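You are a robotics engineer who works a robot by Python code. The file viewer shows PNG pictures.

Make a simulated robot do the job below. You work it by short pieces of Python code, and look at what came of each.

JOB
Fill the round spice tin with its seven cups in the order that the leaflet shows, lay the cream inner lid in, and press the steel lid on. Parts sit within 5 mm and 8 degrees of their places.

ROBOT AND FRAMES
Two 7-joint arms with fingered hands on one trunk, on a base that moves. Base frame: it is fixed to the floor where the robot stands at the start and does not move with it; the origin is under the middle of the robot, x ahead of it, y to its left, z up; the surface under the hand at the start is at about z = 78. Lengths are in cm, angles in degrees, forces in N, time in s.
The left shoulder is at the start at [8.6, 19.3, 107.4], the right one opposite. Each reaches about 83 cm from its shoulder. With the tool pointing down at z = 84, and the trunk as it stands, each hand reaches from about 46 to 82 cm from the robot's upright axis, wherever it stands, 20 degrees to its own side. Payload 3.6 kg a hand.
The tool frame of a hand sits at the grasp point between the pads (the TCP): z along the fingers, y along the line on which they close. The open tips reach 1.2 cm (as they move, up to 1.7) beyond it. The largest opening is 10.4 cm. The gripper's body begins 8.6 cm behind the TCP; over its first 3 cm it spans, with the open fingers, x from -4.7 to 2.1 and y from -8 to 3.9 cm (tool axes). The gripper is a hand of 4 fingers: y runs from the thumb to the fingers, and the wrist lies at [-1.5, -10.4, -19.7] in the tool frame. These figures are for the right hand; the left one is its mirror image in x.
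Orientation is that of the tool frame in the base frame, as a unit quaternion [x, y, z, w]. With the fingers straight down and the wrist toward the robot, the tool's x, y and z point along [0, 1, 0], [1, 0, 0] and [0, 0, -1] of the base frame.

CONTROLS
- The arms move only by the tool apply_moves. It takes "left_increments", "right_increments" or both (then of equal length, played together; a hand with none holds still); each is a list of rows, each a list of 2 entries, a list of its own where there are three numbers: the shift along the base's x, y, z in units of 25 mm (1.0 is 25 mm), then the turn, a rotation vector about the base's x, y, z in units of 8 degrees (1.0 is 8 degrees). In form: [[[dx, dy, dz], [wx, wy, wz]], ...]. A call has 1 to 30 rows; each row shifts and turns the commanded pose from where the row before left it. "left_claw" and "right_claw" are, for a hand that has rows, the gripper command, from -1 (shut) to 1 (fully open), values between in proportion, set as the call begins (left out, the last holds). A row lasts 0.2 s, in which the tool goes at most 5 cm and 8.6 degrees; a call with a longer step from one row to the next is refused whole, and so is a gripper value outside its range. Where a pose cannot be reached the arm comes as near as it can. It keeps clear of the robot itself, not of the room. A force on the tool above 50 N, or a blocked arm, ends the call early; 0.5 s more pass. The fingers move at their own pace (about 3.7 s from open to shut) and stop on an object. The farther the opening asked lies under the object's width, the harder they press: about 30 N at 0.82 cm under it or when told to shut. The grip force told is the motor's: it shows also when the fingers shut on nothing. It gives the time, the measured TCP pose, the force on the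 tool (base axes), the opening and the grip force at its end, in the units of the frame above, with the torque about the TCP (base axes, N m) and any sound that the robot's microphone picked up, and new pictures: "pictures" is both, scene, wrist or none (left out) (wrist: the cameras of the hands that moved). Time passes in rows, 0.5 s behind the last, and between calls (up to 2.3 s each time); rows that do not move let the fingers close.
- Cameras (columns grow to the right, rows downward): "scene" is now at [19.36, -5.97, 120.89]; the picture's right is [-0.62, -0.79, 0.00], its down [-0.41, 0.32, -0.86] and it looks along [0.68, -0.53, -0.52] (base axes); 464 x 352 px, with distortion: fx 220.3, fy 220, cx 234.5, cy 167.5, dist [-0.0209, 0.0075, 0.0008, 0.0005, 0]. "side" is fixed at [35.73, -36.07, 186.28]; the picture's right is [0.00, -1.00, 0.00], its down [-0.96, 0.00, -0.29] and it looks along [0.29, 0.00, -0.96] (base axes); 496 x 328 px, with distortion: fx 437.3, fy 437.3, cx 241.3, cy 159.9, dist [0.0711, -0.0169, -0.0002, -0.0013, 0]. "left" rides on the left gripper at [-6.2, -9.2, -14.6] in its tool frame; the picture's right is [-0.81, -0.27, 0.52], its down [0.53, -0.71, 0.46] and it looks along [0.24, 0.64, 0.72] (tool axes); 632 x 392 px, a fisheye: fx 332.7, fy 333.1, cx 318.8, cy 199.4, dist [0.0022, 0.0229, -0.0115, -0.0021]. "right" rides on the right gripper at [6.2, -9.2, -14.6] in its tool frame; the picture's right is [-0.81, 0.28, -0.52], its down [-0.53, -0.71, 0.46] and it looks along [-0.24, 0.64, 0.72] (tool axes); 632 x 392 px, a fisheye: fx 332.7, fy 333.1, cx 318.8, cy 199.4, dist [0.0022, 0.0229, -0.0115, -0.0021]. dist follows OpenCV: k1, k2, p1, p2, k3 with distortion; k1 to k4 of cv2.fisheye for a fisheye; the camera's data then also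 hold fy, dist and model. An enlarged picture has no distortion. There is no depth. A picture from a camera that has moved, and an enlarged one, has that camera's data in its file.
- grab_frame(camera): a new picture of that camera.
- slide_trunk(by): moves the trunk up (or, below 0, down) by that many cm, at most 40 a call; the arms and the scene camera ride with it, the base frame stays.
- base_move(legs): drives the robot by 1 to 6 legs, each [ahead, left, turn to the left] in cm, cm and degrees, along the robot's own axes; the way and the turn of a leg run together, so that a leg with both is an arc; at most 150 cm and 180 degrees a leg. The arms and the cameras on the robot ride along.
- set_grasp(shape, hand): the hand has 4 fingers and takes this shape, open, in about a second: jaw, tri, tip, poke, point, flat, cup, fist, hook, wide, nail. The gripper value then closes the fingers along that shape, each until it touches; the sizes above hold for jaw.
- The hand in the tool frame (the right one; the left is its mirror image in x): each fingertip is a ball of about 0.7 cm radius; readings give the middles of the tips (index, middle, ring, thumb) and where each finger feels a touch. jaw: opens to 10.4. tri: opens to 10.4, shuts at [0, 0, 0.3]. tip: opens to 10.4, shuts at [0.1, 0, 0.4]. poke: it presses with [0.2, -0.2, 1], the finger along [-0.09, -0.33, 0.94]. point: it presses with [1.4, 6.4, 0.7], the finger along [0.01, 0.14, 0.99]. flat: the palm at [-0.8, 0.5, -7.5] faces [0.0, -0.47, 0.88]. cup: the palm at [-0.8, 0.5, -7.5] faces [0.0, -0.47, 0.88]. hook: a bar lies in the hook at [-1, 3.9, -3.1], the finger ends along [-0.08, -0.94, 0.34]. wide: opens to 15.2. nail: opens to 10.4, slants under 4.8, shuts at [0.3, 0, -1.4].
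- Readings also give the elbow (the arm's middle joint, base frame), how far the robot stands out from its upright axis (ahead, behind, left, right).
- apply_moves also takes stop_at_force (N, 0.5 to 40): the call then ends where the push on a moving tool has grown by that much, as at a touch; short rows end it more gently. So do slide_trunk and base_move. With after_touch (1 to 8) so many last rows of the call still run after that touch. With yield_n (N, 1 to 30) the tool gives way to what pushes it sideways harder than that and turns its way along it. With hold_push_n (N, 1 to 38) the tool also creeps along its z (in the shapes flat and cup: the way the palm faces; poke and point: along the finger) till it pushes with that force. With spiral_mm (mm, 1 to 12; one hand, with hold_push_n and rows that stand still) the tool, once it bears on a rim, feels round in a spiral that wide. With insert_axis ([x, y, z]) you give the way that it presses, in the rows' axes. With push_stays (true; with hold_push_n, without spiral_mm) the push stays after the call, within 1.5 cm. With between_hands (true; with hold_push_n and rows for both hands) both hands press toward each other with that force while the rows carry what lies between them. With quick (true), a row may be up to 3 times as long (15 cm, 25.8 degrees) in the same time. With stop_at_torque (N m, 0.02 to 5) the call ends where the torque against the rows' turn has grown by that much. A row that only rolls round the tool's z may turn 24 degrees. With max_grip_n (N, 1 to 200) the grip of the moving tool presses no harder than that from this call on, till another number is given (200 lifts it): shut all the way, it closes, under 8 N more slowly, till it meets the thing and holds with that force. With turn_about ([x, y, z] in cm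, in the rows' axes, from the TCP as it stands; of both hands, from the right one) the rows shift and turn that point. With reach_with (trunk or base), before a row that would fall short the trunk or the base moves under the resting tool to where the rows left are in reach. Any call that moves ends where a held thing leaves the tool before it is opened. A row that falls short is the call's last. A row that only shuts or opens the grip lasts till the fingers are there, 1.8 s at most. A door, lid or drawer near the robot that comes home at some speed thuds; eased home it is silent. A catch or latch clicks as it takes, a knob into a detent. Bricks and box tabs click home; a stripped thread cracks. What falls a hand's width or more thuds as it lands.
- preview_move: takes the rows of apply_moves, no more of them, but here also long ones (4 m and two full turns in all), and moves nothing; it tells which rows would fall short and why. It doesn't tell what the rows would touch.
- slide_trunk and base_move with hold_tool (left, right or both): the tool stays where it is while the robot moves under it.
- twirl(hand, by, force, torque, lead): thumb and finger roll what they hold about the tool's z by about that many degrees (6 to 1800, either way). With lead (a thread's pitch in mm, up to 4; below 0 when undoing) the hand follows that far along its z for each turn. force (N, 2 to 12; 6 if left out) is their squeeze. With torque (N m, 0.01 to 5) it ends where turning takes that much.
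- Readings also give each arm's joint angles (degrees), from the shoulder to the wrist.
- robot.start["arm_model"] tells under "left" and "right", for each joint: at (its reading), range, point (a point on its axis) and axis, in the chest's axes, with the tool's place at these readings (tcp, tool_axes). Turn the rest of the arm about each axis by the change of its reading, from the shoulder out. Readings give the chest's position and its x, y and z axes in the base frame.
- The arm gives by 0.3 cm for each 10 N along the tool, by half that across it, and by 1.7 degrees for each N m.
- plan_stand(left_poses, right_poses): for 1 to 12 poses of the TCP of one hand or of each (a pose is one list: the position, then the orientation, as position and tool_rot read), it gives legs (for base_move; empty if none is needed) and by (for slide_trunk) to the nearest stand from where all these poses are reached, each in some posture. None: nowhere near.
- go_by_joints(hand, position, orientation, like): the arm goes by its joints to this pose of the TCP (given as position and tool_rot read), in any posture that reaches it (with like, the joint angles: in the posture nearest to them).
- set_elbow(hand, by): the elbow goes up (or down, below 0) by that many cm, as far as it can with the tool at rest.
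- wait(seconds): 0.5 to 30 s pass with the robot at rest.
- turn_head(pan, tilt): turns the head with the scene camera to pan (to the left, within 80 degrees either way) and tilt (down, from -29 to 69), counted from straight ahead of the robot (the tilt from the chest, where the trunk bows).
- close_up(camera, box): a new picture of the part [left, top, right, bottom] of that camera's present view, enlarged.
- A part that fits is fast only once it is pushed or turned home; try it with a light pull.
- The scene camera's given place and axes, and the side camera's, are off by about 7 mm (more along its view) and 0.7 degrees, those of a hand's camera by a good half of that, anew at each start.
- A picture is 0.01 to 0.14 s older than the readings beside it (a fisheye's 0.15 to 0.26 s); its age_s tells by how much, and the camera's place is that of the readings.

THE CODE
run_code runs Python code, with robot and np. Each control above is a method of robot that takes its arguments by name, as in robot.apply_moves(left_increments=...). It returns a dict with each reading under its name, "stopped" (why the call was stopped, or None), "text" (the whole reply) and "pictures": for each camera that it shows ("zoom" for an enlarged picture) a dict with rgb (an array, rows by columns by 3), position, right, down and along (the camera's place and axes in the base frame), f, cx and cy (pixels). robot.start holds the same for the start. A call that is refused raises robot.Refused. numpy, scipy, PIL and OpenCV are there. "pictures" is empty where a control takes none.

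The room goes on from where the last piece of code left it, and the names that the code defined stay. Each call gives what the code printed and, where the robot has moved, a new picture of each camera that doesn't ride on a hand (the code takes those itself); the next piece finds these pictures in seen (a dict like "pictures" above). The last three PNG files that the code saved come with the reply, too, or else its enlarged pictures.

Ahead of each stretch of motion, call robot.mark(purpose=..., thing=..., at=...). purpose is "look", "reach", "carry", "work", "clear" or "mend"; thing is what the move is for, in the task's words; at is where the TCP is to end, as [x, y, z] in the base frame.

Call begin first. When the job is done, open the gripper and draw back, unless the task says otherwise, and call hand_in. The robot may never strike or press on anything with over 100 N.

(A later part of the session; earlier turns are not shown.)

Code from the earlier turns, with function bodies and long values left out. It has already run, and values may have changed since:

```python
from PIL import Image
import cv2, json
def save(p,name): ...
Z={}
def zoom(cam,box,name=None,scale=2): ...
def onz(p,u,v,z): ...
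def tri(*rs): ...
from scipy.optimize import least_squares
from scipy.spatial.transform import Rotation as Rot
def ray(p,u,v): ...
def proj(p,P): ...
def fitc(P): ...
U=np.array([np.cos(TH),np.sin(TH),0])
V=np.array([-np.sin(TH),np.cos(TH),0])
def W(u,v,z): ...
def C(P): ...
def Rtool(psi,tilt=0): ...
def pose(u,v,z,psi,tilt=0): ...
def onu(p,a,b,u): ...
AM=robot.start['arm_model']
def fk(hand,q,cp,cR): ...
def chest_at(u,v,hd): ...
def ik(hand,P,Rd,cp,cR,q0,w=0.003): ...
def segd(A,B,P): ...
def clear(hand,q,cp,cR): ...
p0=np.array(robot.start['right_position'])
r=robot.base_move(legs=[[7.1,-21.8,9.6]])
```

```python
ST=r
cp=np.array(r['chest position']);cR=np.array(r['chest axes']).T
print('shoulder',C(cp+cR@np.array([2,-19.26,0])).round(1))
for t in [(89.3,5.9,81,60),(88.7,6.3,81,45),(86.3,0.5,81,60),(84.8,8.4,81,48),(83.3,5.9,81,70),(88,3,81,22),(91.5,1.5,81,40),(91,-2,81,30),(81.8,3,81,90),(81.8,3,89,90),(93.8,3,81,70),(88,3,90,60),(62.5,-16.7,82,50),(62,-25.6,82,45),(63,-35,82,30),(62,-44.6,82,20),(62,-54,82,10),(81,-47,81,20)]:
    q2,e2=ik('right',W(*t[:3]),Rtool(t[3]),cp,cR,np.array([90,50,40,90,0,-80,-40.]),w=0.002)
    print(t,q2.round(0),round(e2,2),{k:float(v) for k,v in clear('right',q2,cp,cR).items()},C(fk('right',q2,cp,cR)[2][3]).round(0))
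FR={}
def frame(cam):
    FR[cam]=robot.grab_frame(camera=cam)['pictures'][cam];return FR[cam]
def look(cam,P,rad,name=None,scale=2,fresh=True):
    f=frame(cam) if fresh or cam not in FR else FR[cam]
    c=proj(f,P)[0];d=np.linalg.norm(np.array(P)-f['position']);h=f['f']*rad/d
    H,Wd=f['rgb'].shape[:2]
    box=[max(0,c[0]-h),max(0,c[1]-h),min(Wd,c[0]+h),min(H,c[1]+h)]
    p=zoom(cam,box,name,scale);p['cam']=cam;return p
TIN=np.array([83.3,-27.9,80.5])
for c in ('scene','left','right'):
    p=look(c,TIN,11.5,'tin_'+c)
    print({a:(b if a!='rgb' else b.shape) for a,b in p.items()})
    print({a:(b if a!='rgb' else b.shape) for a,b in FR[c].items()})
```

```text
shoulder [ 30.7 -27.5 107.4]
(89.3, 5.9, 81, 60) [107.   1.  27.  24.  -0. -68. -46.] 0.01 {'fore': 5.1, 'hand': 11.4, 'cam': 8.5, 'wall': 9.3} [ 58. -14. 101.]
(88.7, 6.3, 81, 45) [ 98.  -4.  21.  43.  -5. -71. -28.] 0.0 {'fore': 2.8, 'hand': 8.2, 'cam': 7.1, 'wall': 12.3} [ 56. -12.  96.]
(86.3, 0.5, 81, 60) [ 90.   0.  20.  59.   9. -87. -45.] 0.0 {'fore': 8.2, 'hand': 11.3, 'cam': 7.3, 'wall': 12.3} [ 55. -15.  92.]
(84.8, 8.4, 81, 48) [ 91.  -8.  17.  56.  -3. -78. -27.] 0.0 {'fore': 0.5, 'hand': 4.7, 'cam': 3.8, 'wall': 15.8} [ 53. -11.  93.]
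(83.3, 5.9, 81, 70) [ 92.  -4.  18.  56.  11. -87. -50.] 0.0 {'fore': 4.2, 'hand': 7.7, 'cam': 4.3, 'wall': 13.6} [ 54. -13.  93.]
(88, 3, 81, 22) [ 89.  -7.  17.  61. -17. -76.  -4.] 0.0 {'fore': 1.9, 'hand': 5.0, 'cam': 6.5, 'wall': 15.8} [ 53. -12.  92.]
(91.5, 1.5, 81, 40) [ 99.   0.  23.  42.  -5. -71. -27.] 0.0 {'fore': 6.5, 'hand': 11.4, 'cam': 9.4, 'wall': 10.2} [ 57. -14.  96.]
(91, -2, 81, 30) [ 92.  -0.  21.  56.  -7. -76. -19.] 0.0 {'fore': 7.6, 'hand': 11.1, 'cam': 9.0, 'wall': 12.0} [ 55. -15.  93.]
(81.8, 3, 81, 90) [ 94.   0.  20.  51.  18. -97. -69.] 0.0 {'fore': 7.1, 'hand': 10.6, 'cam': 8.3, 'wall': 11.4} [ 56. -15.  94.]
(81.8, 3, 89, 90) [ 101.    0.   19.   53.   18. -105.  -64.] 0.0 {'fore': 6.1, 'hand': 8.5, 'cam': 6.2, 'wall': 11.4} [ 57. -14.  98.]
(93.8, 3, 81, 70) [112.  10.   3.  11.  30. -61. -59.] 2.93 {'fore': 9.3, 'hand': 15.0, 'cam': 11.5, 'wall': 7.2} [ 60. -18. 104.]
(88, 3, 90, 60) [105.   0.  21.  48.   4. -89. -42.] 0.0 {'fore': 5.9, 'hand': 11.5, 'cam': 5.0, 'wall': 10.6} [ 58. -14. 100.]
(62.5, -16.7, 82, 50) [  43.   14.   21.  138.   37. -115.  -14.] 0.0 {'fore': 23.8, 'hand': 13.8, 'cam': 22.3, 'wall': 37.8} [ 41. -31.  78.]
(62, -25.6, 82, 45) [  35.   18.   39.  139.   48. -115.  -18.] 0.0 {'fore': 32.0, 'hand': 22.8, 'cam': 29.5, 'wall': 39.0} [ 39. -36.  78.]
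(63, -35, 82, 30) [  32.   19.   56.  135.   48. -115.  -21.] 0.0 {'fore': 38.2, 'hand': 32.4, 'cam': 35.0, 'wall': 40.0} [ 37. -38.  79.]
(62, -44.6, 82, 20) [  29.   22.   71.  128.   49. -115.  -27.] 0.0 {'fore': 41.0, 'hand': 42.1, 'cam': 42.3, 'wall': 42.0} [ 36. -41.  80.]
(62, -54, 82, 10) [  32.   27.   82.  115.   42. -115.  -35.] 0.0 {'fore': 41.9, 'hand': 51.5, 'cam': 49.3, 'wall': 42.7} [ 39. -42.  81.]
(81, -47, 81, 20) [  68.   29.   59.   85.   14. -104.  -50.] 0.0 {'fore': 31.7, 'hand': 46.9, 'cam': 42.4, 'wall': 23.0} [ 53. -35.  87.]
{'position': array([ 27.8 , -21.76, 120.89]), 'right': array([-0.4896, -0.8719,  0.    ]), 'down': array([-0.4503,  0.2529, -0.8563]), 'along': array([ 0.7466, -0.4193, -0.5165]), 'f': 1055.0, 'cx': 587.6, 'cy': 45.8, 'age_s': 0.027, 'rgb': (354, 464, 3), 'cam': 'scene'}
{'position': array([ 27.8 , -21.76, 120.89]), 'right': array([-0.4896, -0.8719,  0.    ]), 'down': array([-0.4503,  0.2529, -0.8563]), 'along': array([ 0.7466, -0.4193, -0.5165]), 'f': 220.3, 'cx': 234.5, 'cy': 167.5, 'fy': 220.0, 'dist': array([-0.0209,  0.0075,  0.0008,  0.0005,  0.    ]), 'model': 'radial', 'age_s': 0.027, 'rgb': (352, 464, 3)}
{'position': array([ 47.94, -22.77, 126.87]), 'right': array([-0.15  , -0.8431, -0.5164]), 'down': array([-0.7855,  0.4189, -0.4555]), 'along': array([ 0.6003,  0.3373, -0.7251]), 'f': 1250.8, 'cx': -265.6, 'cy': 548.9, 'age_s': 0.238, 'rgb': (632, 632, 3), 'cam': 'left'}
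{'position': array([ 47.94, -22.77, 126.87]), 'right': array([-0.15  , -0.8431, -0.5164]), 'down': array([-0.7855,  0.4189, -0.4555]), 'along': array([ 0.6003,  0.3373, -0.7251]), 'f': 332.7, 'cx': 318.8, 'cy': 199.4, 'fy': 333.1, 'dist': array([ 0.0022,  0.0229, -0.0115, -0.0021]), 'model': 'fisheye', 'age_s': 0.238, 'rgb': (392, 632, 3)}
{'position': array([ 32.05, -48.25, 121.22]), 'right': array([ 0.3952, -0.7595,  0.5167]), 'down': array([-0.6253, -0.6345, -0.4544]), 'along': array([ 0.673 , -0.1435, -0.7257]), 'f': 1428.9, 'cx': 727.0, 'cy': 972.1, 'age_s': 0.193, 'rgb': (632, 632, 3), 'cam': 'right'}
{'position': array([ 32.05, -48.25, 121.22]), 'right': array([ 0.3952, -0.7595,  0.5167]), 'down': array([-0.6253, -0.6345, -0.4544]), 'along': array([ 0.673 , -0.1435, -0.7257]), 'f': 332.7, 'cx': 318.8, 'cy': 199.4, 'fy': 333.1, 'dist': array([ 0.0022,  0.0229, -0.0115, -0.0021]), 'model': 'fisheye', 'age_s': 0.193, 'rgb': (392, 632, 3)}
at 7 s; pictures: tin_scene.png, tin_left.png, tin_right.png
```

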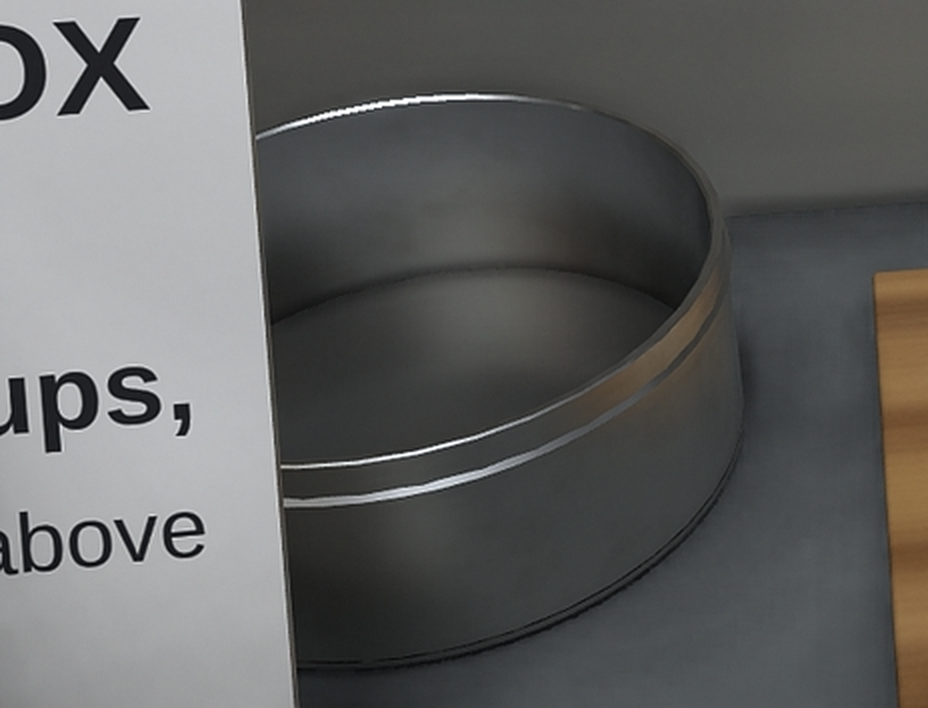

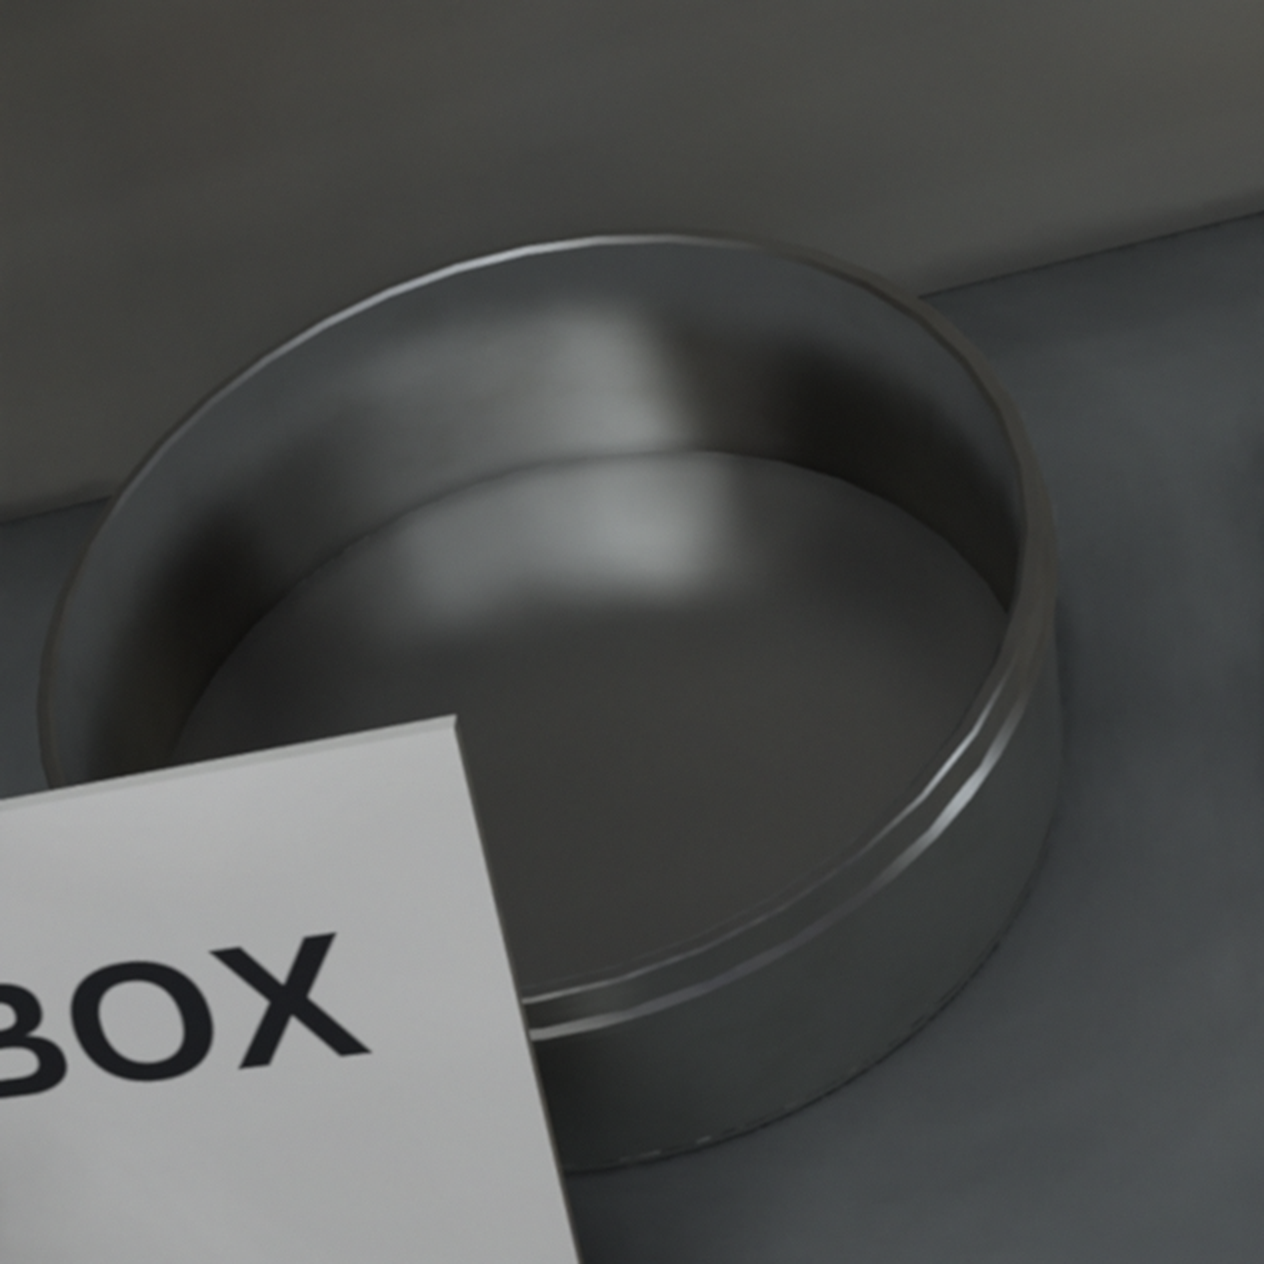

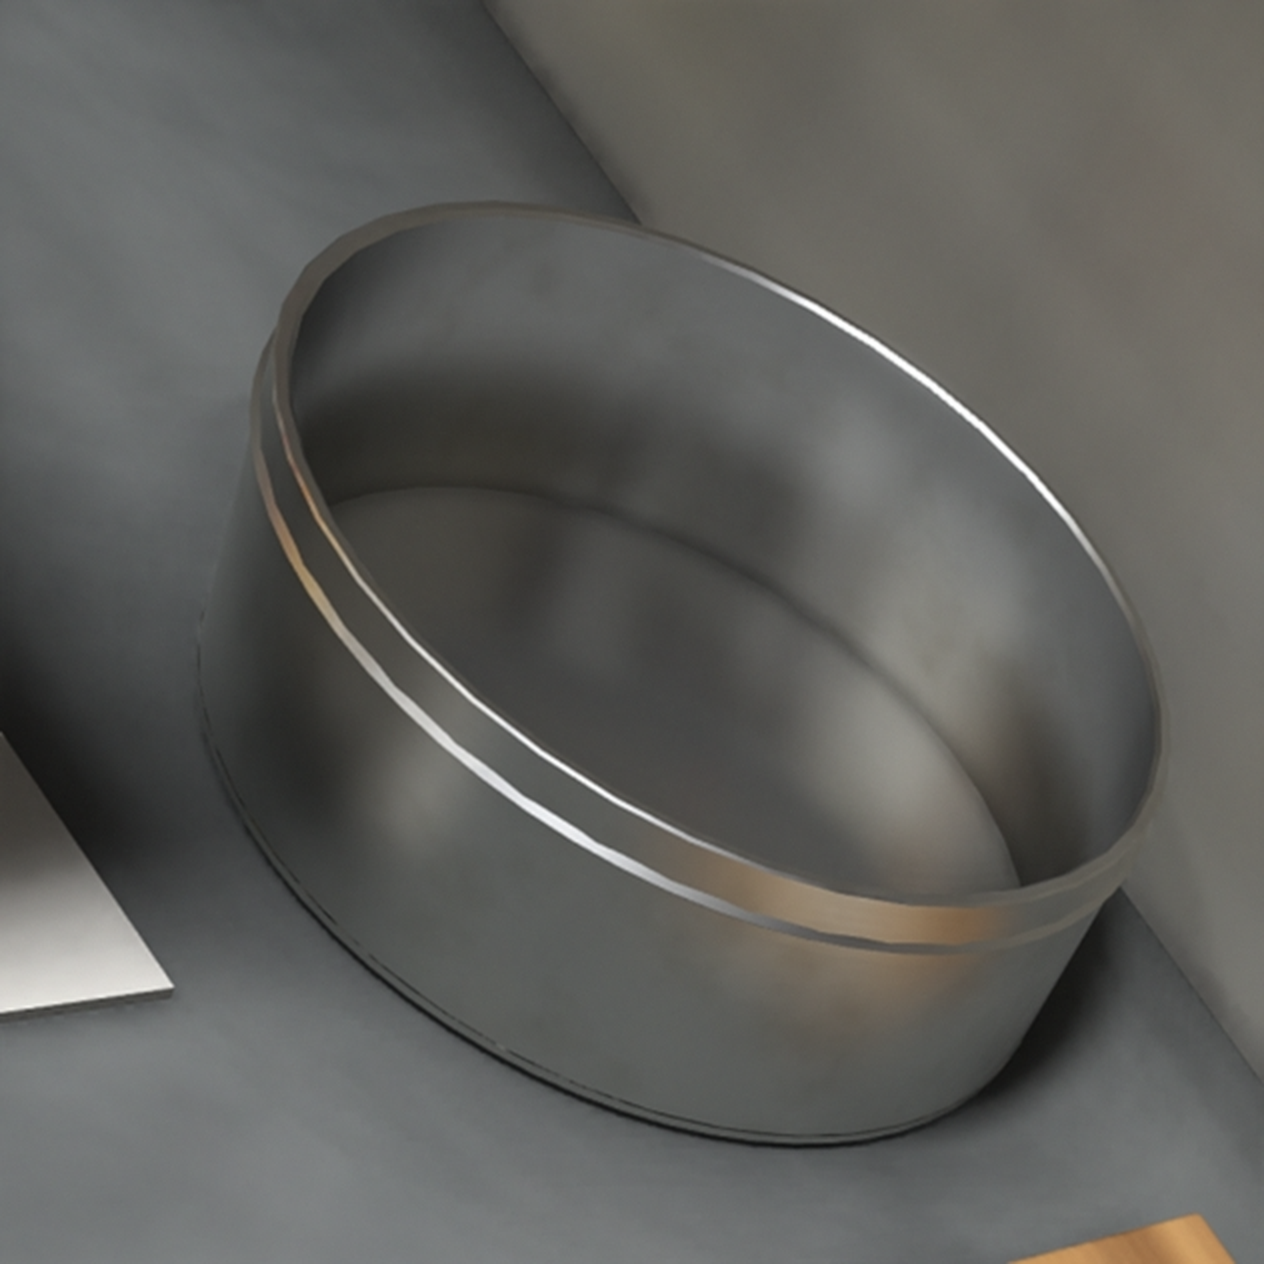

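```python
from scipy import ndimage as ndi
from scipy.optimize import minimize
def rect(p,c,half,res=0.03):
    n=int(2*half/res);g=(np.arange(n)-(n-1)/2)*res
    A,B=np.meshgrid(-g,-g,indexing='ij')   # rows: -u , cols: -v
    P=np.array(c)+A[...,None]*U+B[...,None]*V
    uv=proj(p,P.reshape(-1,3)).reshape(n,n,2).astype(np.float32)
    return cv2.remap(np.asarray(p['rgb']),uv[...,0],uv[...,1],cv2.INTER_CUBIC,borderMode=cv2.BORDER_REPLICATE)
def hough(p,c,r,search=1.2,dr=0.12,res=0.03,angs=None,sig=0.06,cap=None):
    half=r+search+0.5;im=rect(p,c,half,res);n=im.shape[0];m=(n-1)/2
    lab=cv2.cvtColor(im,cv2.COLOR_RGB2LAB).astype(float)*np.array([0.6,1.5,1.5])
    gy=np.stack([ndi.gaussian_filter(lab[...,k],1.0,order=(1,0)) for k in range(3)],-1)
    gx=np.stack([ndi.gaussian_filter(lab[...,k],1.0,order=(0,1)) for k in range(3)],-1)
    s=sig/res
    Jxx,Jyy,Jxy=[ndi.gaussian_filter((a*b).sum(-1),s) for a,b in((gx,gx),(gy,gy),(gx,gy))]
    a=np.radians(np.arange(0,360,4.) if angs is None else np.array(angs,float))
    ny,nx=-np.cos(a),-np.sin(a)
    def sc(du,dv,rr):
        du=np.asarray(du)[...,None];dv=np.asarray(dv)[...,None]
        y=m-du/res+ny*rr/res;x=m-dv/res+nx*rr/res
        f=lambda J:ndi.map_coordinates(J,[y.ravel(),x.ravel()],order=1,mode='nearest').reshape(y.shape)
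        e=f(Jxx)*nx*nx+f(Jyy)*ny*ny+2*f(Jxy)*nx*ny
        return (np.maximum(e,0)**0.25).mean(-1)
    g=np.arange(-search,search+1e-6,0.06);DU,DV=np.meshgrid(g,g,indexing='ij');best=(-1,)
    for rr in ([r] if dr==0 else np.linspace(r-dr,r+dr,5)):
        S=sc(DU,DV,rr);i=np.unravel_index(S.argmax(),S.shape)
        if S[i]>best[0]: best=(S[i],DU[i],DV[i],rr)
    x0=np.array(best[1:])
    o=minimize(lambda x:-float(sc(x[0],x[1],x[2] if dr else r)),x0,method='Nelder-Mead',options=dict(initial_simplex=np.vstack([x0,x0+0.03*np.eye(3)]),xatol=1e-3))
    du,dv,rr=o.x
    if not dr: rr=r
    vis=im.copy()
    for y,x in zip(m-du/res+ny[::2]*rr/res,m-dv/res+nx[::2]*rr/res): cv2.circle(vis,(int(round(x)),int(round(y))),1,(0,255,255),-1)
    return np.array(c)+du*U+dv*V,rr,-o.fun,vis
def sheet(ims,name,cols=7,sz=200):
    rows=(len(ims)+cols-1)//cols;o=np.zeros((rows*sz,cols*sz,3),np.uint8)
    for i,im in enumerate(ims):
        im=np.asarray(im);k=sz/max(im.shape[:2]);t=cv2.resize(im,(int(im.shape[1]*k),int(im.shape[0]*k)),interpolation=cv2.INTER_AREA if k<1 else cv2.INTER_CUBIC)
        o[i//cols*sz:i//cols*sz+t.shape[0],i%cols*sz:i%cols*sz+t.shape[1]]=t
    Image.fromarray(o).save(name)
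CUP={nm:onz(Z['board'],*q,82) for nm,q in dict(yellow=(138,133),green=(128,184),orange=(179,207),red=(238,170),black=(240,223),brown=(293,251),white=(351,271)).items()}
OBS=[];ims=[]
for cam in ('side','scene','left','right'):
    frame(cam)
    for nm,c in CUP.items():
        if cam=='left' and nm not in('yellow','green'): continue
        if cam=='right' and nm in('brown','white'): continue
        if cam=='side':
            p=Z['s_c2'] if nm in('black','brown','white') else Z['s_c1'];p['cam']='side'
        else: p=look(cam,c,5.5,fresh=False)
        cc,rr,s,vis=hough(p,c,2.87,search=1.5)
        OBS.append(dict(p=p,cam=cam,name=nm,c=cc,r=rr));ims.append(vis)
        print(cam,nm,C(cc).round(2),round(rr,3),round(s,2))
    c=np.array([70.8,-50.2,78.2])
    if cam!='left':
        p=look(cam,c,11.5,fresh=False);cc,rr,s,vis=hough(p,c,8.85,search=1.5,dr=.2,res=.05)
        OBS.append(dict(p=p,cam=cam,name='cream',c=cc,r=rr));ims.append(vis);print(cam,'cream',C(cc).round(2),round(rr,3),round(s,2))
    c=np.array([83.2,-27.9,83.6])
    p=look(cam,c,12,fresh=False);cc,rr,s,vis=hough(p,c,9.25,search=1.5,dr=.2,res=.05,sig=.15,angs=None if cam in('side','right') else np.arange(-160,20 if cam=='scene' else 80,3))
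    OBS.append(dict(p=p,cam=cam,name='tin',c=cc,r=rr));ims.append(vis);print(cam,'tin',C(cc).round(2),round(rr,3),round(s,2))
sheet(ims,'sheet.png')
```

```text
side yellow [ 70.78 -15.43  82.  ] 2.83 3.1
side green [ 62.34 -16.79  82.  ] 2.874 2.74
side orange [ 61.75 -25.72  82.  ] 2.827 2.86
side red [ 70.72 -32.64  82.  ] 2.823 2.98
side black [ 62.66 -35.56  82.  ] 2.835 3.44
side brown [ 61.53 -44.54  82.  ] 2.842 2.97
side white [ 62.01 -53.85  82.  ] 2.877 3.37
side cream [ 83.86 -22.02  78.2 ] 8.874 4.0
side tin [87.71  3.13 83.6 ] 9.225 2.32
scene yellow [ 70.98 -14.58  82.  ] 2.919 3.93
scene green [ 62.35 -16.04  82.  ] 2.951 3.66
scene orange [ 61.7  -25.21  82.  ] 2.902 4.28
scene red [ 70.82 -32.15  82.  ] 2.885 4.24
scene black [ 62.62 -35.21  82.  ] 2.899 4.05
scene brown [ 61.43 -44.33  82.  ] 2.88 3.59
scene white [ 61.91 -53.63  82.  ] 2.891 3.17
scene cream [ 84.04 -21.08  78.2 ] 9.031 3.73
scene tin [88.73  5.19 83.6 ] 9.679 2.54
left yellow [ 70.44 -15.34  82.  ] 2.882 3.57
left green [ 61.85 -16.71  82.  ] 2.907 3.18
left tin [87.75  3.87 83.6 ] 9.512 1.91
right yellow [ 71.47 -14.87  82.  ] 2.895 4.27
right green [ 62.88 -16.26  82.  ] 2.93 3.39
right orange [ 62.28 -25.38  82.  ] 2.892 4.07
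right red [ 71.44 -32.42  82.  ] 2.897 4.22
right black [ 63.23 -35.43  82.  ] 2.919 3.71
right cream [ 84.69 -21.65  78.2 ] 9.023 3.92
right tin [88.82  4.43 83.6 ] 9.454 2.45
at 7 s; pictures: sheet.png
```

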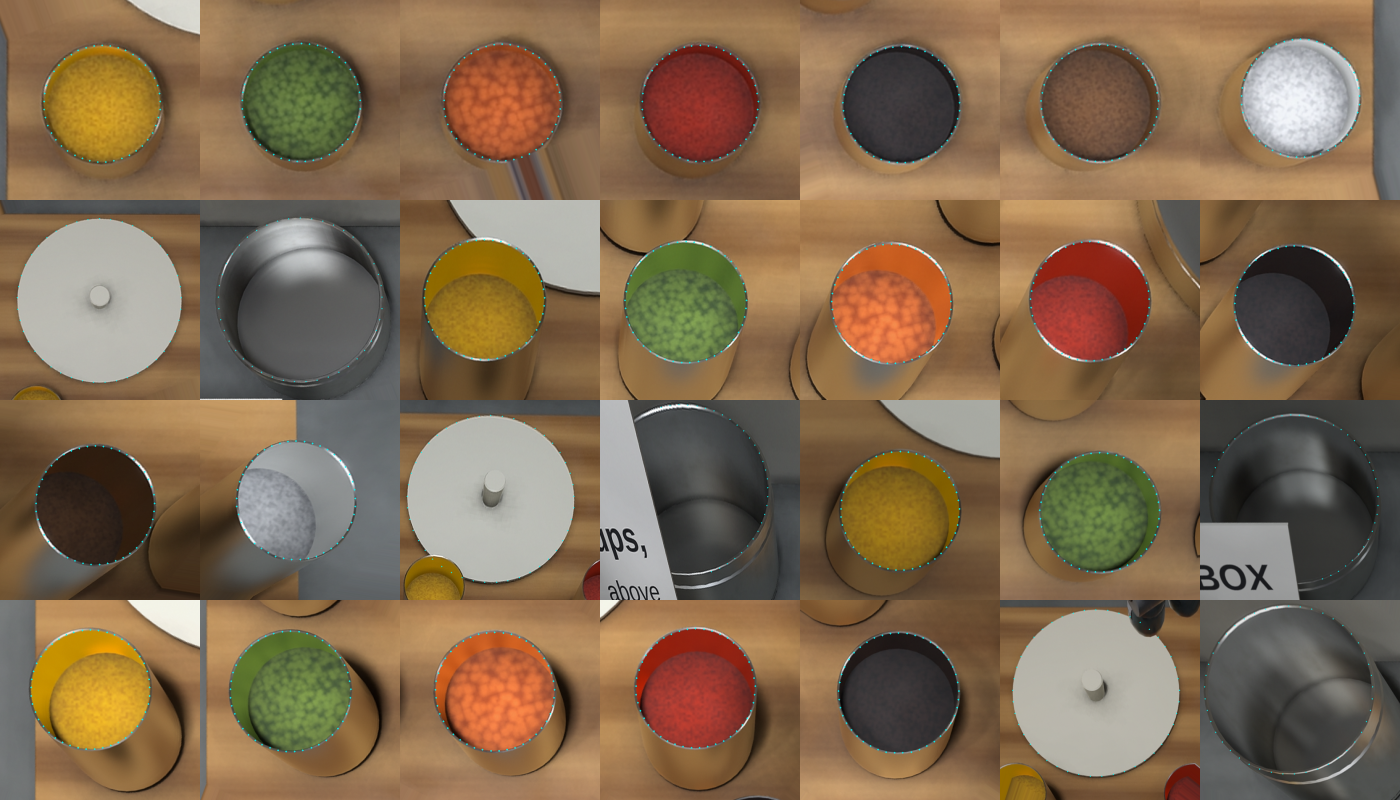

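```python
CAMS=['side','scene','left','right'];E={c:np.zeros(6) for c in CAMS}
def cor(p,e=None):
    e=E[p['cam']] if e is None else e
    M=np.c_[p['right'],p['down'],p['along']]
    u_,_,v_=np.linalg.svd(M);M=u_@v_
    M2=M@Rot.from_rotvec(np.radians(e[3:])).as_matrix()
    q=dict(p);q['position']=np.array(p['position'])+M@e[:3];q['right'],q['down'],q['along']=M2.T
    return q
def addobs(p,praw,name,cc,w=1):
    OB.append(dict(p={k:v for k,v in praw.items() if k!='rgb'},name=name,uv=proj(p,cc)[0],w=w))
OB=[]
for o in OBS:
    if o['name']=='tin' and o['cam'] in('scene','left'): continue
    addobs(o['p'],o['p'],o['name'],o['c'],0.5 if o['name']=='tin' else 1)
PT={**{k:v.copy() for k,v in CUP.items()},'cream':np.array([70.8,-50.2,78.2]),'tin':np.array([83.2,-27.9,84])}
FIX={}
SIG=dict(side=[.6,.6,.9,.5,.5,.5],scene=[.45,.45,.7,.45,.45,.45],left=[.25,.25,.35,.25,.25,.25],right=[.25,.25,.35,.25,.25,.25])
def ba(verbose=True):
    names=list(PT);cups=[n for n in names if n in CUP]
    def un(x): return {c:x[6*i:6*i+6] for i,c in enumerate(CAMS)},{n:x[24+3*i:27+3*i] for i,n in enumerate(names)}
    def f(x):
        e,P=un(x);res=[]
        for o in OB:
            q=cor(o['p'],e[o['p']['cam']]);X=P[o['name']] if o['name'] in P else FIX[o['name']]
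            res+=list((proj(q,X)[0]-o['uv'])*((X-q['position'])@q['along'])/q['f']/0.04*o['w'])
        for c in CAMS: res+=list(e[c]/SIG[c])
        zm=np.mean([P[n][2] for n in cups]);res+=[(P[n][2]-zm)/0.01 for n in cups]
        return np.array(res)
    s=least_squares(f,np.r_[np.concatenate([E[c] for c in CAMS]),np.concatenate([PT[n] for n in names])],loss='soft_l1',f_scale=2)
    e,P=un(s.x);E.update(e);PT.update(P);sd=un(np.sqrt(np.diag(np.linalg.inv(s.jac.T@s.jac))))
    if verbose:
        for c in CAMS: print(c,E[c].round(2),sd[0][c].round(2))
        for n in names: print(n,C(PT[n]).round(2),sd[1][n].round(2))
        rs=np.linalg.norm(s.fun[:2*len(OB)].reshape(-1,2),axis=1)
        print('rms',np.sqrt((rs**2).mean()).round(2),[(o['p']['cam'],o['name'],round(float(a),1)) for o,a in zip(OB,rs) if a>2])
ba()
p=cor(Z['tin_right'])
for z in (83.8,84.0,84.2):
    print('rim outer',z,fitc(C([onz(p,a/2,b/2,z) for a,b in [(272,370),(300,270),(460,202),(700,248),(930,372),(1075,520),(1167,720),(1100,872),(930,905),(620,805),(412,645)]])))
    print('rim inner',z,fitc(C([onz(p,a/2,b/2,z) for a,b in [(289,370),(320,285),(460,218),(700,261),(925,385),(1065,525),(1155,720),(1095,858),(930,894),(412,625)]])))
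for z in (76.6,76.8,77,77.2):
    print('floor',z,fitc(C([onz(p,a/2,b/2,z) for a,b in [(330,503),(440,486),(600,511),(760,585),(900,690),(980,795),(1018,880)]])))
    print('base',z,fitc(C([onz(p,a/2,b/2,z) for a,b in [(198,680),(245,832),(370,972),(560,1088),(800,1145),(960,1110)]])))
p=look('scene',PT['orange']-[0,0,2],5,'or')
```

```text
side [-0.09  0.04 -0.48  0.01 -0.16 -0.16] [0.47 0.48 0.67 0.28 0.26 0.21]
scene [ 0.05 -0.01  0.71  0.23  0.54 -0.45] [0.24 0.28 0.29 0.24 0.22 0.16]
left [ 0.08 -0.21  0.04  0.05  0.01 -0.17] [0.23 0.23 0.28 0.22 0.23 0.24]
right [-0.25  0.02 -0.28  0.03 -0.16  0.05] [0.22 0.22 0.27 0.2  0.2  0.19]
yellow [ 70.36 -15.19  83.12] [0.35 0.23 0.51]
green [ 61.99 -16.55  83.12] [0.29 0.22 0.51]
orange [ 61.42 -25.44  83.12] [0.27 0.25 0.51]
red [ 70.33 -32.27  83.12] [0.31 0.31 0.51]
black [ 62.35 -35.2   83.12] [0.26 0.31 0.51]
brown [ 61.25 -44.14  83.12] [0.26 0.37 0.51]
white [ 61.77 -53.35  83.12] [0.27 0.45 0.51]
cream [ 83.46 -21.68  79.1 ] [0.46 0.3  0.59]
tin [86.98  3.3  84.94] [0.59 0.28 0.58]
rms 0.34 []
rim outer 83.8 (array([88.29,  4.43]), np.float64(9.54), array([-0.04,  0.03,  0.01, -0.05,  0.13, -0.09, -0.04,  0.04,  0.01,
        0.01, -0.01]))
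rim inner 83.8 (array([88.23,  4.34]), np.float64(9.17), array([ 0.03,  0.01,  0.05, -0.04,  0.02, -0.07,  0.03,  0.05, -0.  ,
       -0.08]))
rim outer 84.0 (array([88.07,  4.23]), np.float64(9.49), array([-0.04,  0.03,  0.01, -0.05,  0.12, -0.09, -0.04,  0.04,  0.01,
        0.01, -0.01]))
rim inner 84.0 (array([88.01,  4.14]), np.float64(9.12), array([ 0.03,  0.01,  0.05, -0.04,  0.02, -0.07,  0.03,  0.05, -0.  ,
       -0.08]))
rim outer 84.2 (array([87.84,  4.03]), np.float64(9.44), array([-0.04,  0.03,  0.01, -0.05,  0.12, -0.09, -0.04,  0.04,  0.01,
        0.01, -0.01]))
rim inner 84.2 (array([87.79,  3.94]), np.float64(9.07), array([ 0.03,  0.01,  0.05, -0.04,  0.02, -0.07,  0.03,  0.05, -0.  ,
       -0.08]))
floor 76.6 (array([88.52,  4.69]), np.float64(9.23), array([ 0.02, -0.02,  0.01, -0.05,  0.07, -0.02, -0.01]))
base 76.6 (array([88.27,  4.35]), np.float64(9.58), array([-0.05,  0.06,  0.03, -0.05, -0.04,  0.04]))
floor 76.8 (array([88.34,  4.51]), np.float64(9.19), array([ 0.02, -0.02,  0.01, -0.05,  0.07, -0.02, -0.01]))
base 76.8 (array([88.08,  4.18]), np.float64(9.54), array([-0.05,  0.06,  0.03, -0.05, -0.04,  0.04]))
floor 77 (array([88.15,  4.34]), np.float64(9.15), array([ 0.02, -0.02,  0.01, -0.05,  0.07, -0.02, -0.01]))
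base 77 (array([87.89,  4.01]), np.float64(9.5), array([-0.05,  0.06,  0.03, -0.04, -0.04,  0.04]))
floor 77.2 (array([87.96,  4.17]), np.float64(9.11), array([ 0.02, -0.02,  0.01, -0.05,  0.07, -0.02, -0.01]))
base 77.2 (array([87.71,  3.84]), np.float64(9.45), array([-0.05,  0.06,  0.03, -0.04, -0.04,  0.04]))
at 7 s; pictures: or.png
```

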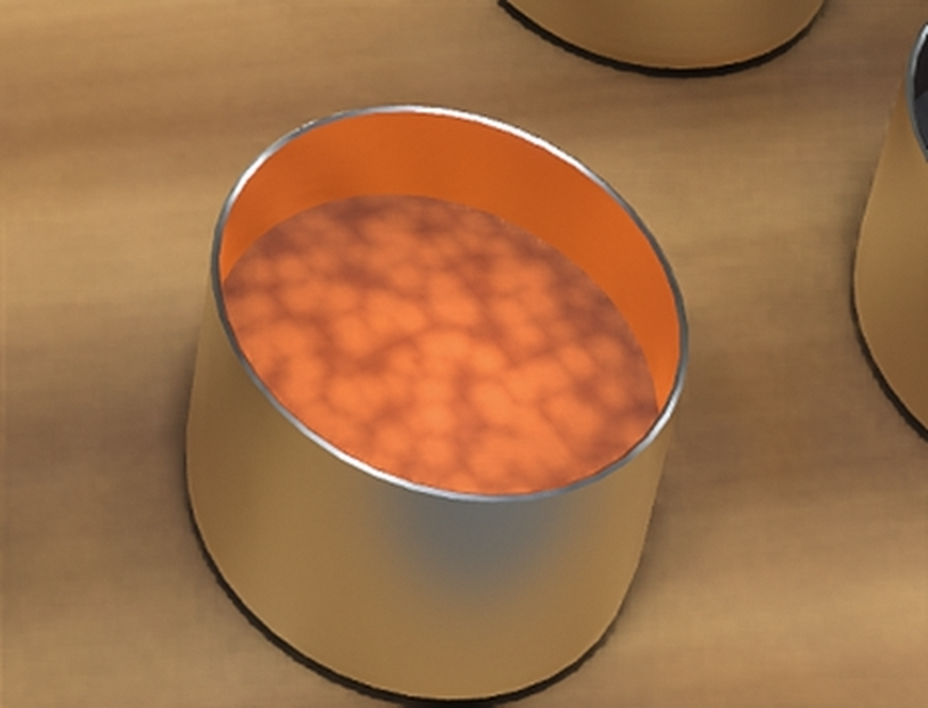

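```python
p=cor(Z['or']);zr=PT['orange'][2]
print('outer',fitc(C([onz(p,a/2,b/2,zr) for a,b in [(211,255),(400,104),(600,180),(689,340),(500,501),(300,438)]])))
print('inner',fitc(C([onz(p,a/2,b/2,zr) for a,b in [(220,255),(400,111),(596,187),(680,340),(500,494),(305,431)]])))
for d in (1.3,1.5,1.7): print('fill',d,fitc(C([onz(p,a/2,b/2,zr-d) for a,b in [(226,280),(280,220),(385,194),(520,230),(620,315),(656,405)]])))
for d in (4.0,4.2,4.4): print('bot',d,fitc(C([onz(p,a/2,b/2,zr-d) for a,b in [(192,510),(250,605),(340,672),(455,699),(560,670),(615,605)]])))
p=cor(Z['tin_right'])
z=84.94
print('rim outer',z,fitc(C([onz(p,a/2,b/2,z) for a,b in [(272,370),(300,270),(460,202),(700,248),(930,372),(1075,520),(1167,720),(1100,872),(930,905),(620,805),(412,645)]]))[:2])
print('rim inner',z,fitc(C([onz(p,a/2,b/2,z) for a,b in [(289,370),(320,285),(460,218),(700,261),(925,385),(1065,525),(1155,720),(1095,858),(930,894),(412,625)]]))[:2])
for z in (77.9,78.1,78.3):
    print('floor',z,fitc(C([onz(p,a/2,b/2,z) for a,b in [(330,503),(440,486),(600,511),(760,585),(900,690),(980,795),(1018,880)]]))[:2])
    print('base',z,fitc(C([onz(p,a/2,b/2,z) for a,b in [(198,680),(245,832),(370,972),(560,1088),(800,1145),(960,1110)]]))[:2])
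print('wall',C(onz(p,640/2,222/2,78)),C(onz(p,1120/2,886/2,78)))
pl=cor(Z['tin_left']);Z['tin']['cam']='side'
print('leaflet corner',C(tri(ray(pl,456/2,716/2),ray(cor(Z['tin']),162,272))[0]))
```

```text
outer (array([ 61.41, -25.43]), np.float64(2.92), array([-0.02,  0.01, -0.02,  0.03, -0.04,  0.04]))
inner (array([ 61.4 , -25.43]), np.float64(2.81), array([-0.02,  0.02, -0.03,  0.03, -0.03,  0.03]))
fill 1.3 (array([ 61.19, -25.31]), np.float64(2.78), array([-0.02,  0.03,  0.01, -0.03,  0.  ,  0.01]))
fill 1.5 (array([ 61.33, -25.39]), np.float64(2.79), array([-0.02,  0.03,  0.01, -0.03,  0.  ,  0.01]))
fill 1.7 (array([ 61.47, -25.46]), np.float64(2.81), array([-0.02,  0.03,  0.01, -0.03,  0.  ,  0.01]))
bot 4.0 (array([ 61.46, -25.47]), np.float64(2.85), array([ 0.02, -0.03, -0.01,  0.02,  0.02, -0.02]))
bot 4.2 (array([ 61.6 , -25.54]), np.float64(2.86), array([ 0.02, -0.03, -0.01,  0.02,  0.02, -0.02]))
bot 4.4 (array([ 61.73, -25.61]), np.float64(2.87), array([ 0.02, -0.03, -0.01,  0.02,  0.02, -0.02]))
rim outer 84.94 (array([87.02,  3.27]), np.float64(9.25))
rim inner 84.94 (array([86.96,  3.19]), np.float64(8.89))
floor 77.9 (array([87.3 ,  3.57]), np.float64(8.96))
base 77.9 (array([87.06,  3.24]), np.float64(9.3))
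floor 78.1 (array([87.12,  3.4 ]), np.float64(8.92))
base 78.1 (array([86.87,  3.07]), np.float64(9.26))
floor 78.3 (array([86.93,  3.22]), np.float64(8.88))
base 78.3 (array([86.68,  2.9 ]), np.float64(9.22))
wall [98.3060611  20.95960486 78.        ] [98.30641261 -0.71317536 78.        ]
leaflet corner [ 70.33861915   0.30793222 103.86623063]
at 7 s; pictures: none, as the robot has not moved
```

```python
robot.mark(purpose='reach',thing='coriander cup',at=[float(a) for a in PT['brown']])
r=robot.set_grasp(shape='tip',hand='right')
def show(r,h='right'):
    global ST;ST=r
    R=Rot.from_quat(r[h+'_tool_rot']).as_matrix();y=C(R[:,1])
    print('t',r['t'],'uvz',C(r[h+'_position']).round(2),'psi',round(np.degrees(np.arctan2(y[1],y[0])),1),'zaxis',C(R[:,2]).round(3),'F',C(r[h+'_contact_force']).round(1),'T',r[h+'_wrist_torque'],'w',r[h+'_gripper_width'],'gf',r[h+'_gripper_force'],'stopped',r['stopped'])
    print('  tips',r[h+'_fingertips'],'q',r[h+'_joint angles'],'elbow',C(r[h+'_elbow']).round(1),'chest',r['chest position'])
    for l in r['text'].split('\n'):
        k=l.split(':')[0]
        if k not in robot.start: print('  >',l)
show(r)
tcp=np.array(r['right_position'])
look('scene',tcp+[0,0,4],12,'h1');look('side',tcp+[0,0,4],12,'h2');save(frame('right'),'right.png')
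```

```text
t 7.4 uvz [ 58.06 -34.8  106.52] psi 29.2 zaxis [ 0.  0. -1.] F [-0.4  0.  -0.5] T [0.0, 0.0, -0.02] w 10.29 gf 0.1 stopped None
  tips [[0.04, 5.81, 0.31], [-0.87, -0.42, -4.48], [-2.47, -0.55, -4.98], [0.01, -5.95, 0.24]] q [9.7, 73.3, 87.6, 131.6, 101.2, -114.0, 27.4] elbow [ 43.3 -55.5 102.2] chest [14.57, -17.74, 108.53]
  > stops so far: 1
at 7 s; pictures: scene, side, h1.png, h2.png, right.png
```

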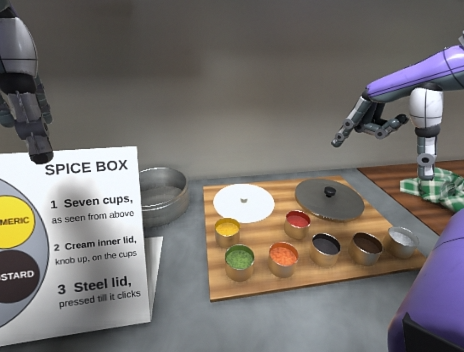

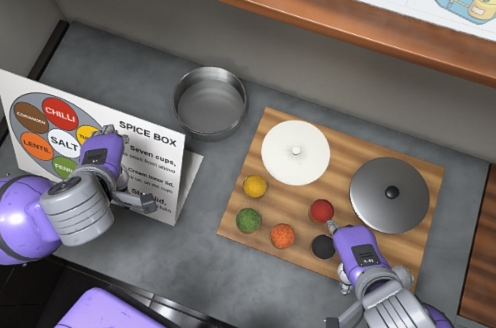

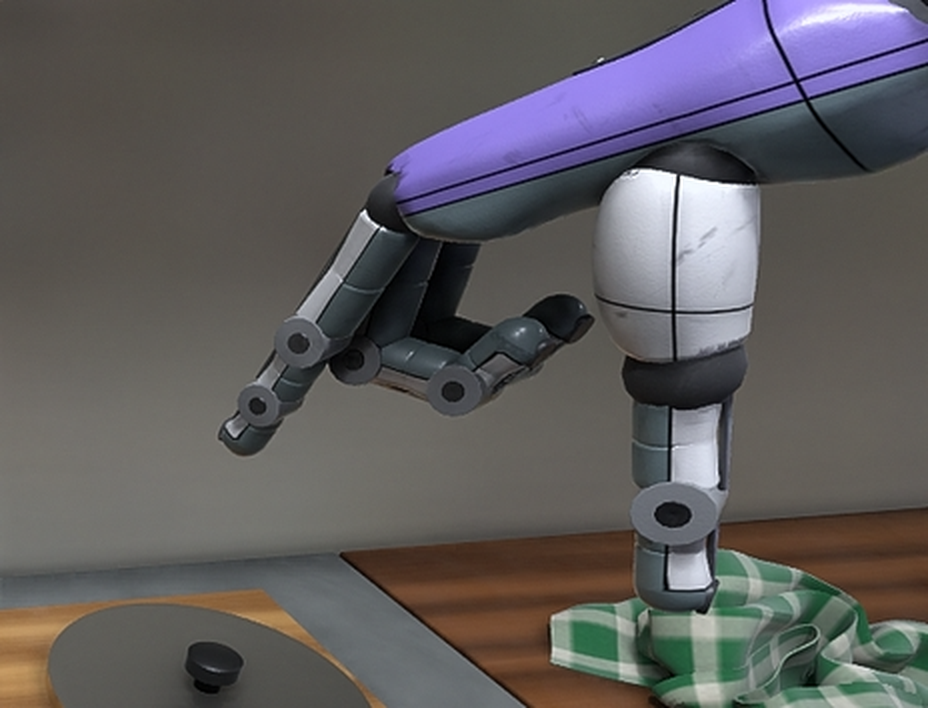

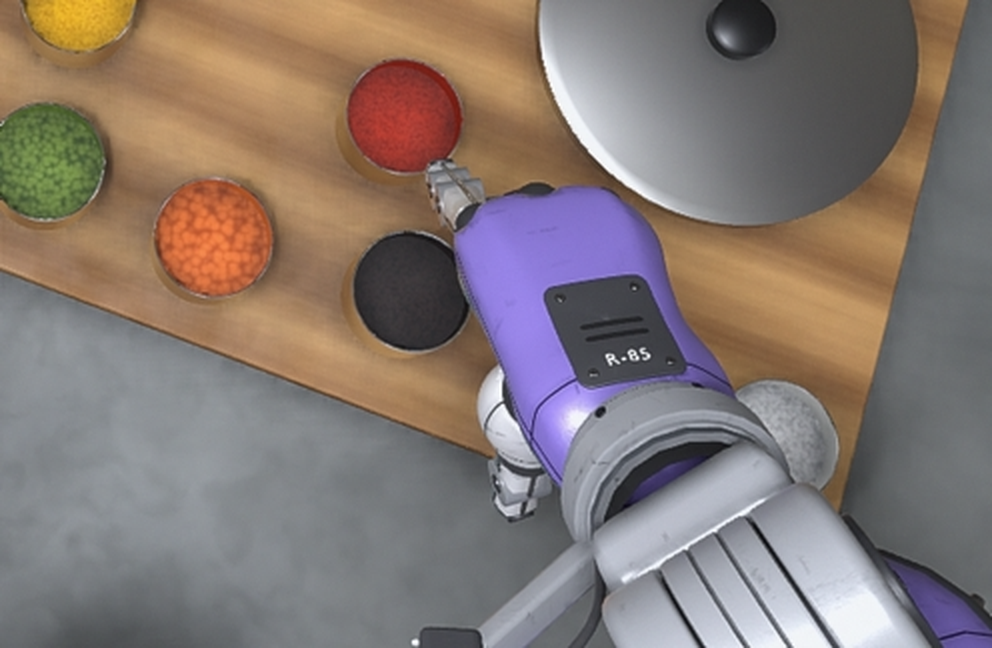

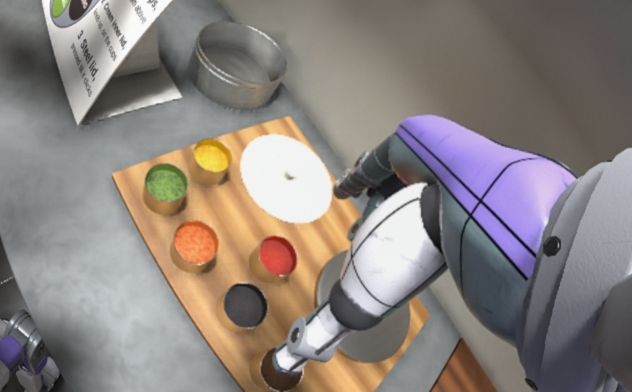

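```python
def toolpose(r=None,h='right'):
    r=r or ST
    return np.array(r[h+'_position']),Rot.from_quat(r[h+'_tool_rot'])
def ontool(p,a,b,x,r=None):
    t,R=toolpose(r);o,d=ray(p,a/2,b/2);o=R.inv().apply(o-t);d=R.inv().apply(d)
    return (o+d*(x-o[0])/d[0]).round(2)
p=cor(Z['h1'])
for nm,a,b,x in [('idx tip',245,435,0.05),('idx DIP',260,406,1.0),('idx PIP',299,342,1.4),('idx MCP',395,200,1.3),('mid DIP',455,391,-0.2),('mid DIP bottom',455,416,-0.2),('mid PIP',355,360,-0.3),('thumb tip',675,590,0),('thumb IP',673,515,0.9),('thumb MCP',686,370,0)]:
    print(nm,ontool(p,a,b,x))
t,R=toolpose();tips=t+R.apply(ST['right_fingertips'])
print(proj(p,tips)*2, proj(cor(Z['h2']),tips)*2)
def pv(poses,h='right'):
    t,R=CMD;rows=[]
    for P,Rd in poses:
        rows.append([list(map(float,(P-t)/2.5)),list(map(float,np.degrees((Rd*R.inv()).as_rotvec())/8))]);t,R=P,Rd
    return robot.preview_move(**{h+'_increments':rows})['text']
CMD=toolpose()
def PS(u,v,z,psi,tilt=0): return W(u,v,z),Rtool(psi,tilt)
print(pv([PS(58.6,-45.5,88,25),PS(58.6,-45.5,82.7,25),PS(58.6,-45.5,91,25),PS(75,-25,91,40),PS(85,1,91,50),PS(85,1,82,50),PS(88,6,82,50)]))
look('right',tips[0],3,'ti');look('right',tips[3],3,'tt')
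ims=[]
for k,i in (('ti',0),('tt',3)):
    p=cor(Z[k]);im=p['rgb'].copy();c=proj(p,tips[i])[0];cv2.circle(im,(int(c[0]),int(c[1])),int(p['f']*0.7/((tips[i]-p['position'])@p['along'])),(0,255,0),1);ims.append(im)
sheet(ims,'sheet.png',2,600)
import os
for k in ('ti','tt'): os.remove(k+'.png')
```

```text
idx tip [0.05 5.95 0.32]
idx DIP [ 1.    5.29 -1.19]
idx PIP [ 1.4   4.49 -3.61]
idx MCP [ 1.3   3.12 -7.95]
mid DIP [-0.2   0.55 -2.95]
mid DIP bottom [-0.2   0.32 -2.26]
mid PIP [-0.3   3.45 -2.98]
thumb tip [ 0.   -5.95  0.35]
thumb IP [ 0.9  -5.29 -1.87]
thumb MCP [ 0.   -4.1  -5.06]
[[249.12492209 436.14889549]
 [523.0509175  344.04297883]
 [557.81925287 316.48626203]
 [677.03827937 586.65968939]] [[443.23284638 179.12074463]
 [531.5693727  330.79256621]
 [580.85871145 326.4901076 ]
 [510.67757565 499.05307881]]
right hand would fall short: row 7 (row 7: joint 2 at its end (1 is at the shoulder); short by 2.6 cm and 0.0 degrees; another posture of the arm reaches the last pose; with reach_with the robot looks for a place from which the rows are in reach)
right fingertips at the last pose, as now bent (base frame): [[89.5, -22.4, 81.7], [84.6, -26.3, 86.5], [85.1, -27.9, 87.1], [79.3, -28.3, 81.8]]
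at 7 s; pictures: scene, side, sheet.png
```

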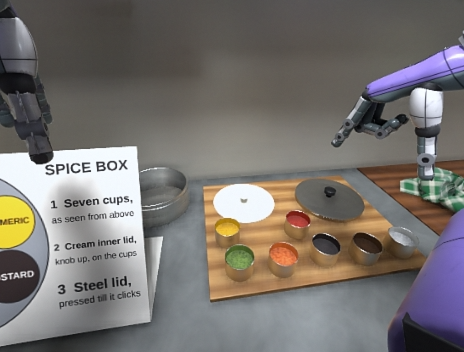

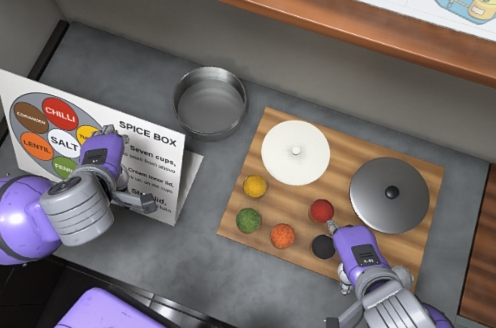

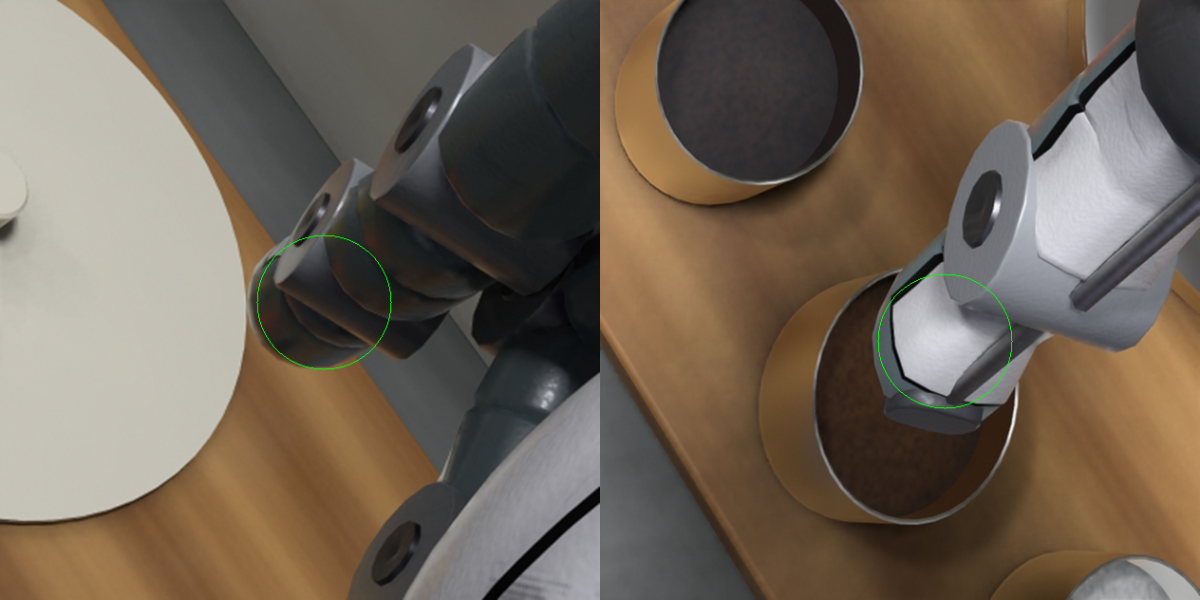

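```python
def chest(r=None):
    r=r or ST;return np.array(r['chest position']),np.array(r['chest axes']).T
def ike(P,Rd,ez,q0):
    cp,cR=chest();rg=np.array(AM['right']['range'])
    def f(q):
        p,R,pts=fk('right',q,cp,cR)
        return np.r_[p-P,20*(Rot.from_matrix(R)*Rd.inv()).as_rotvec(),0.1*(pts[3][2]-ez)]
    s=least_squares(f,np.clip(q0,rg[:,0]+.1,rg[:,1]-.1),bounds=(rg[:,0],rg[:,1]));return s.x,s.cost,C(fk('right',s.x,cp,cR)[2][3])
# fingertip ties for calibration
t,R=toolpose();tips=t+R.apply(ST['right_fingertips'])
FIX['i0']=tips[0];FIX['t0']=tips[3]
nor=lambda p:{k:v for k,v in p.items() if k!='rgb'}
OB.append(dict(p=nor(Z['h1']),name='i0',uv=np.array([245,435])/2,w=.4));OB.append(dict(p=nor(Z['h1']),name='t0',uv=np.array([674,588])/2,w=.4))
P,Rd=PS(63.5,-34,95,35)
q,c,el=ike(P,Rd,96,np.array([30,55,30,130,60,-85,-5.]));print(q,c,el)
robot.mark(purpose='reach',thing='mustard cup',at=[float(a) for a in W(64.7,-33.6,82.8)])
r=robot.go_by_joints(hand='right',position=[float(a) for a in P],orientation=[float(a) for a in Rd.as_quat()],like=[float(a) for a in q]);show(r)
CMD=(P,Rd)
print(pv([PS(64.7,-33.6,82.7,35),PS(64.7,-33.6,91,35),PS(75,-20,91,45),PS(85,1,91,50),PS(85,1,82,50),PS(88,6,82,50)]))
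save(frame('right'),'right.png')
```

```text
[  0.14751677  60.20972339  70.99007588 132.66540453  84.95414953
 -93.95144275   9.75368455] 2.9772663657510437e-24 [ 38.94669313 -55.47608297  96.        ]
t 8.6 uvz [ 63.52 -34.03  94.97] psi 35.0 zaxis [-0.005  0.006 -1.   ] F [-0.1 -0.5  0.6] T [0.02, 0.02, 0.02] w 10.42 gf 0.1 stopped None
  tips [[0.12, 5.88, 0.18], [-0.86, -0.46, -4.69], [-2.52, -0.71, -5.49], [0.02, -5.97, 0.16]] q [-5.3, 60.9, 74.2, 132.5, 86.3, -90.8, 9.8] elbow [ 38.3 -55.8  97. ] chest [14.57, -17.74, 108.54]
  > stops so far: 1
every row is in reach
right fingertips at the last pose, as now bent (base frame): [[89.5, -22.4, 81.8], [84.6, -26.3, 86.7], [85.1, -27.9, 87.5], [79.3, -28.3, 81.8]]
at 9 s; pictures: scene, side, right.png
```

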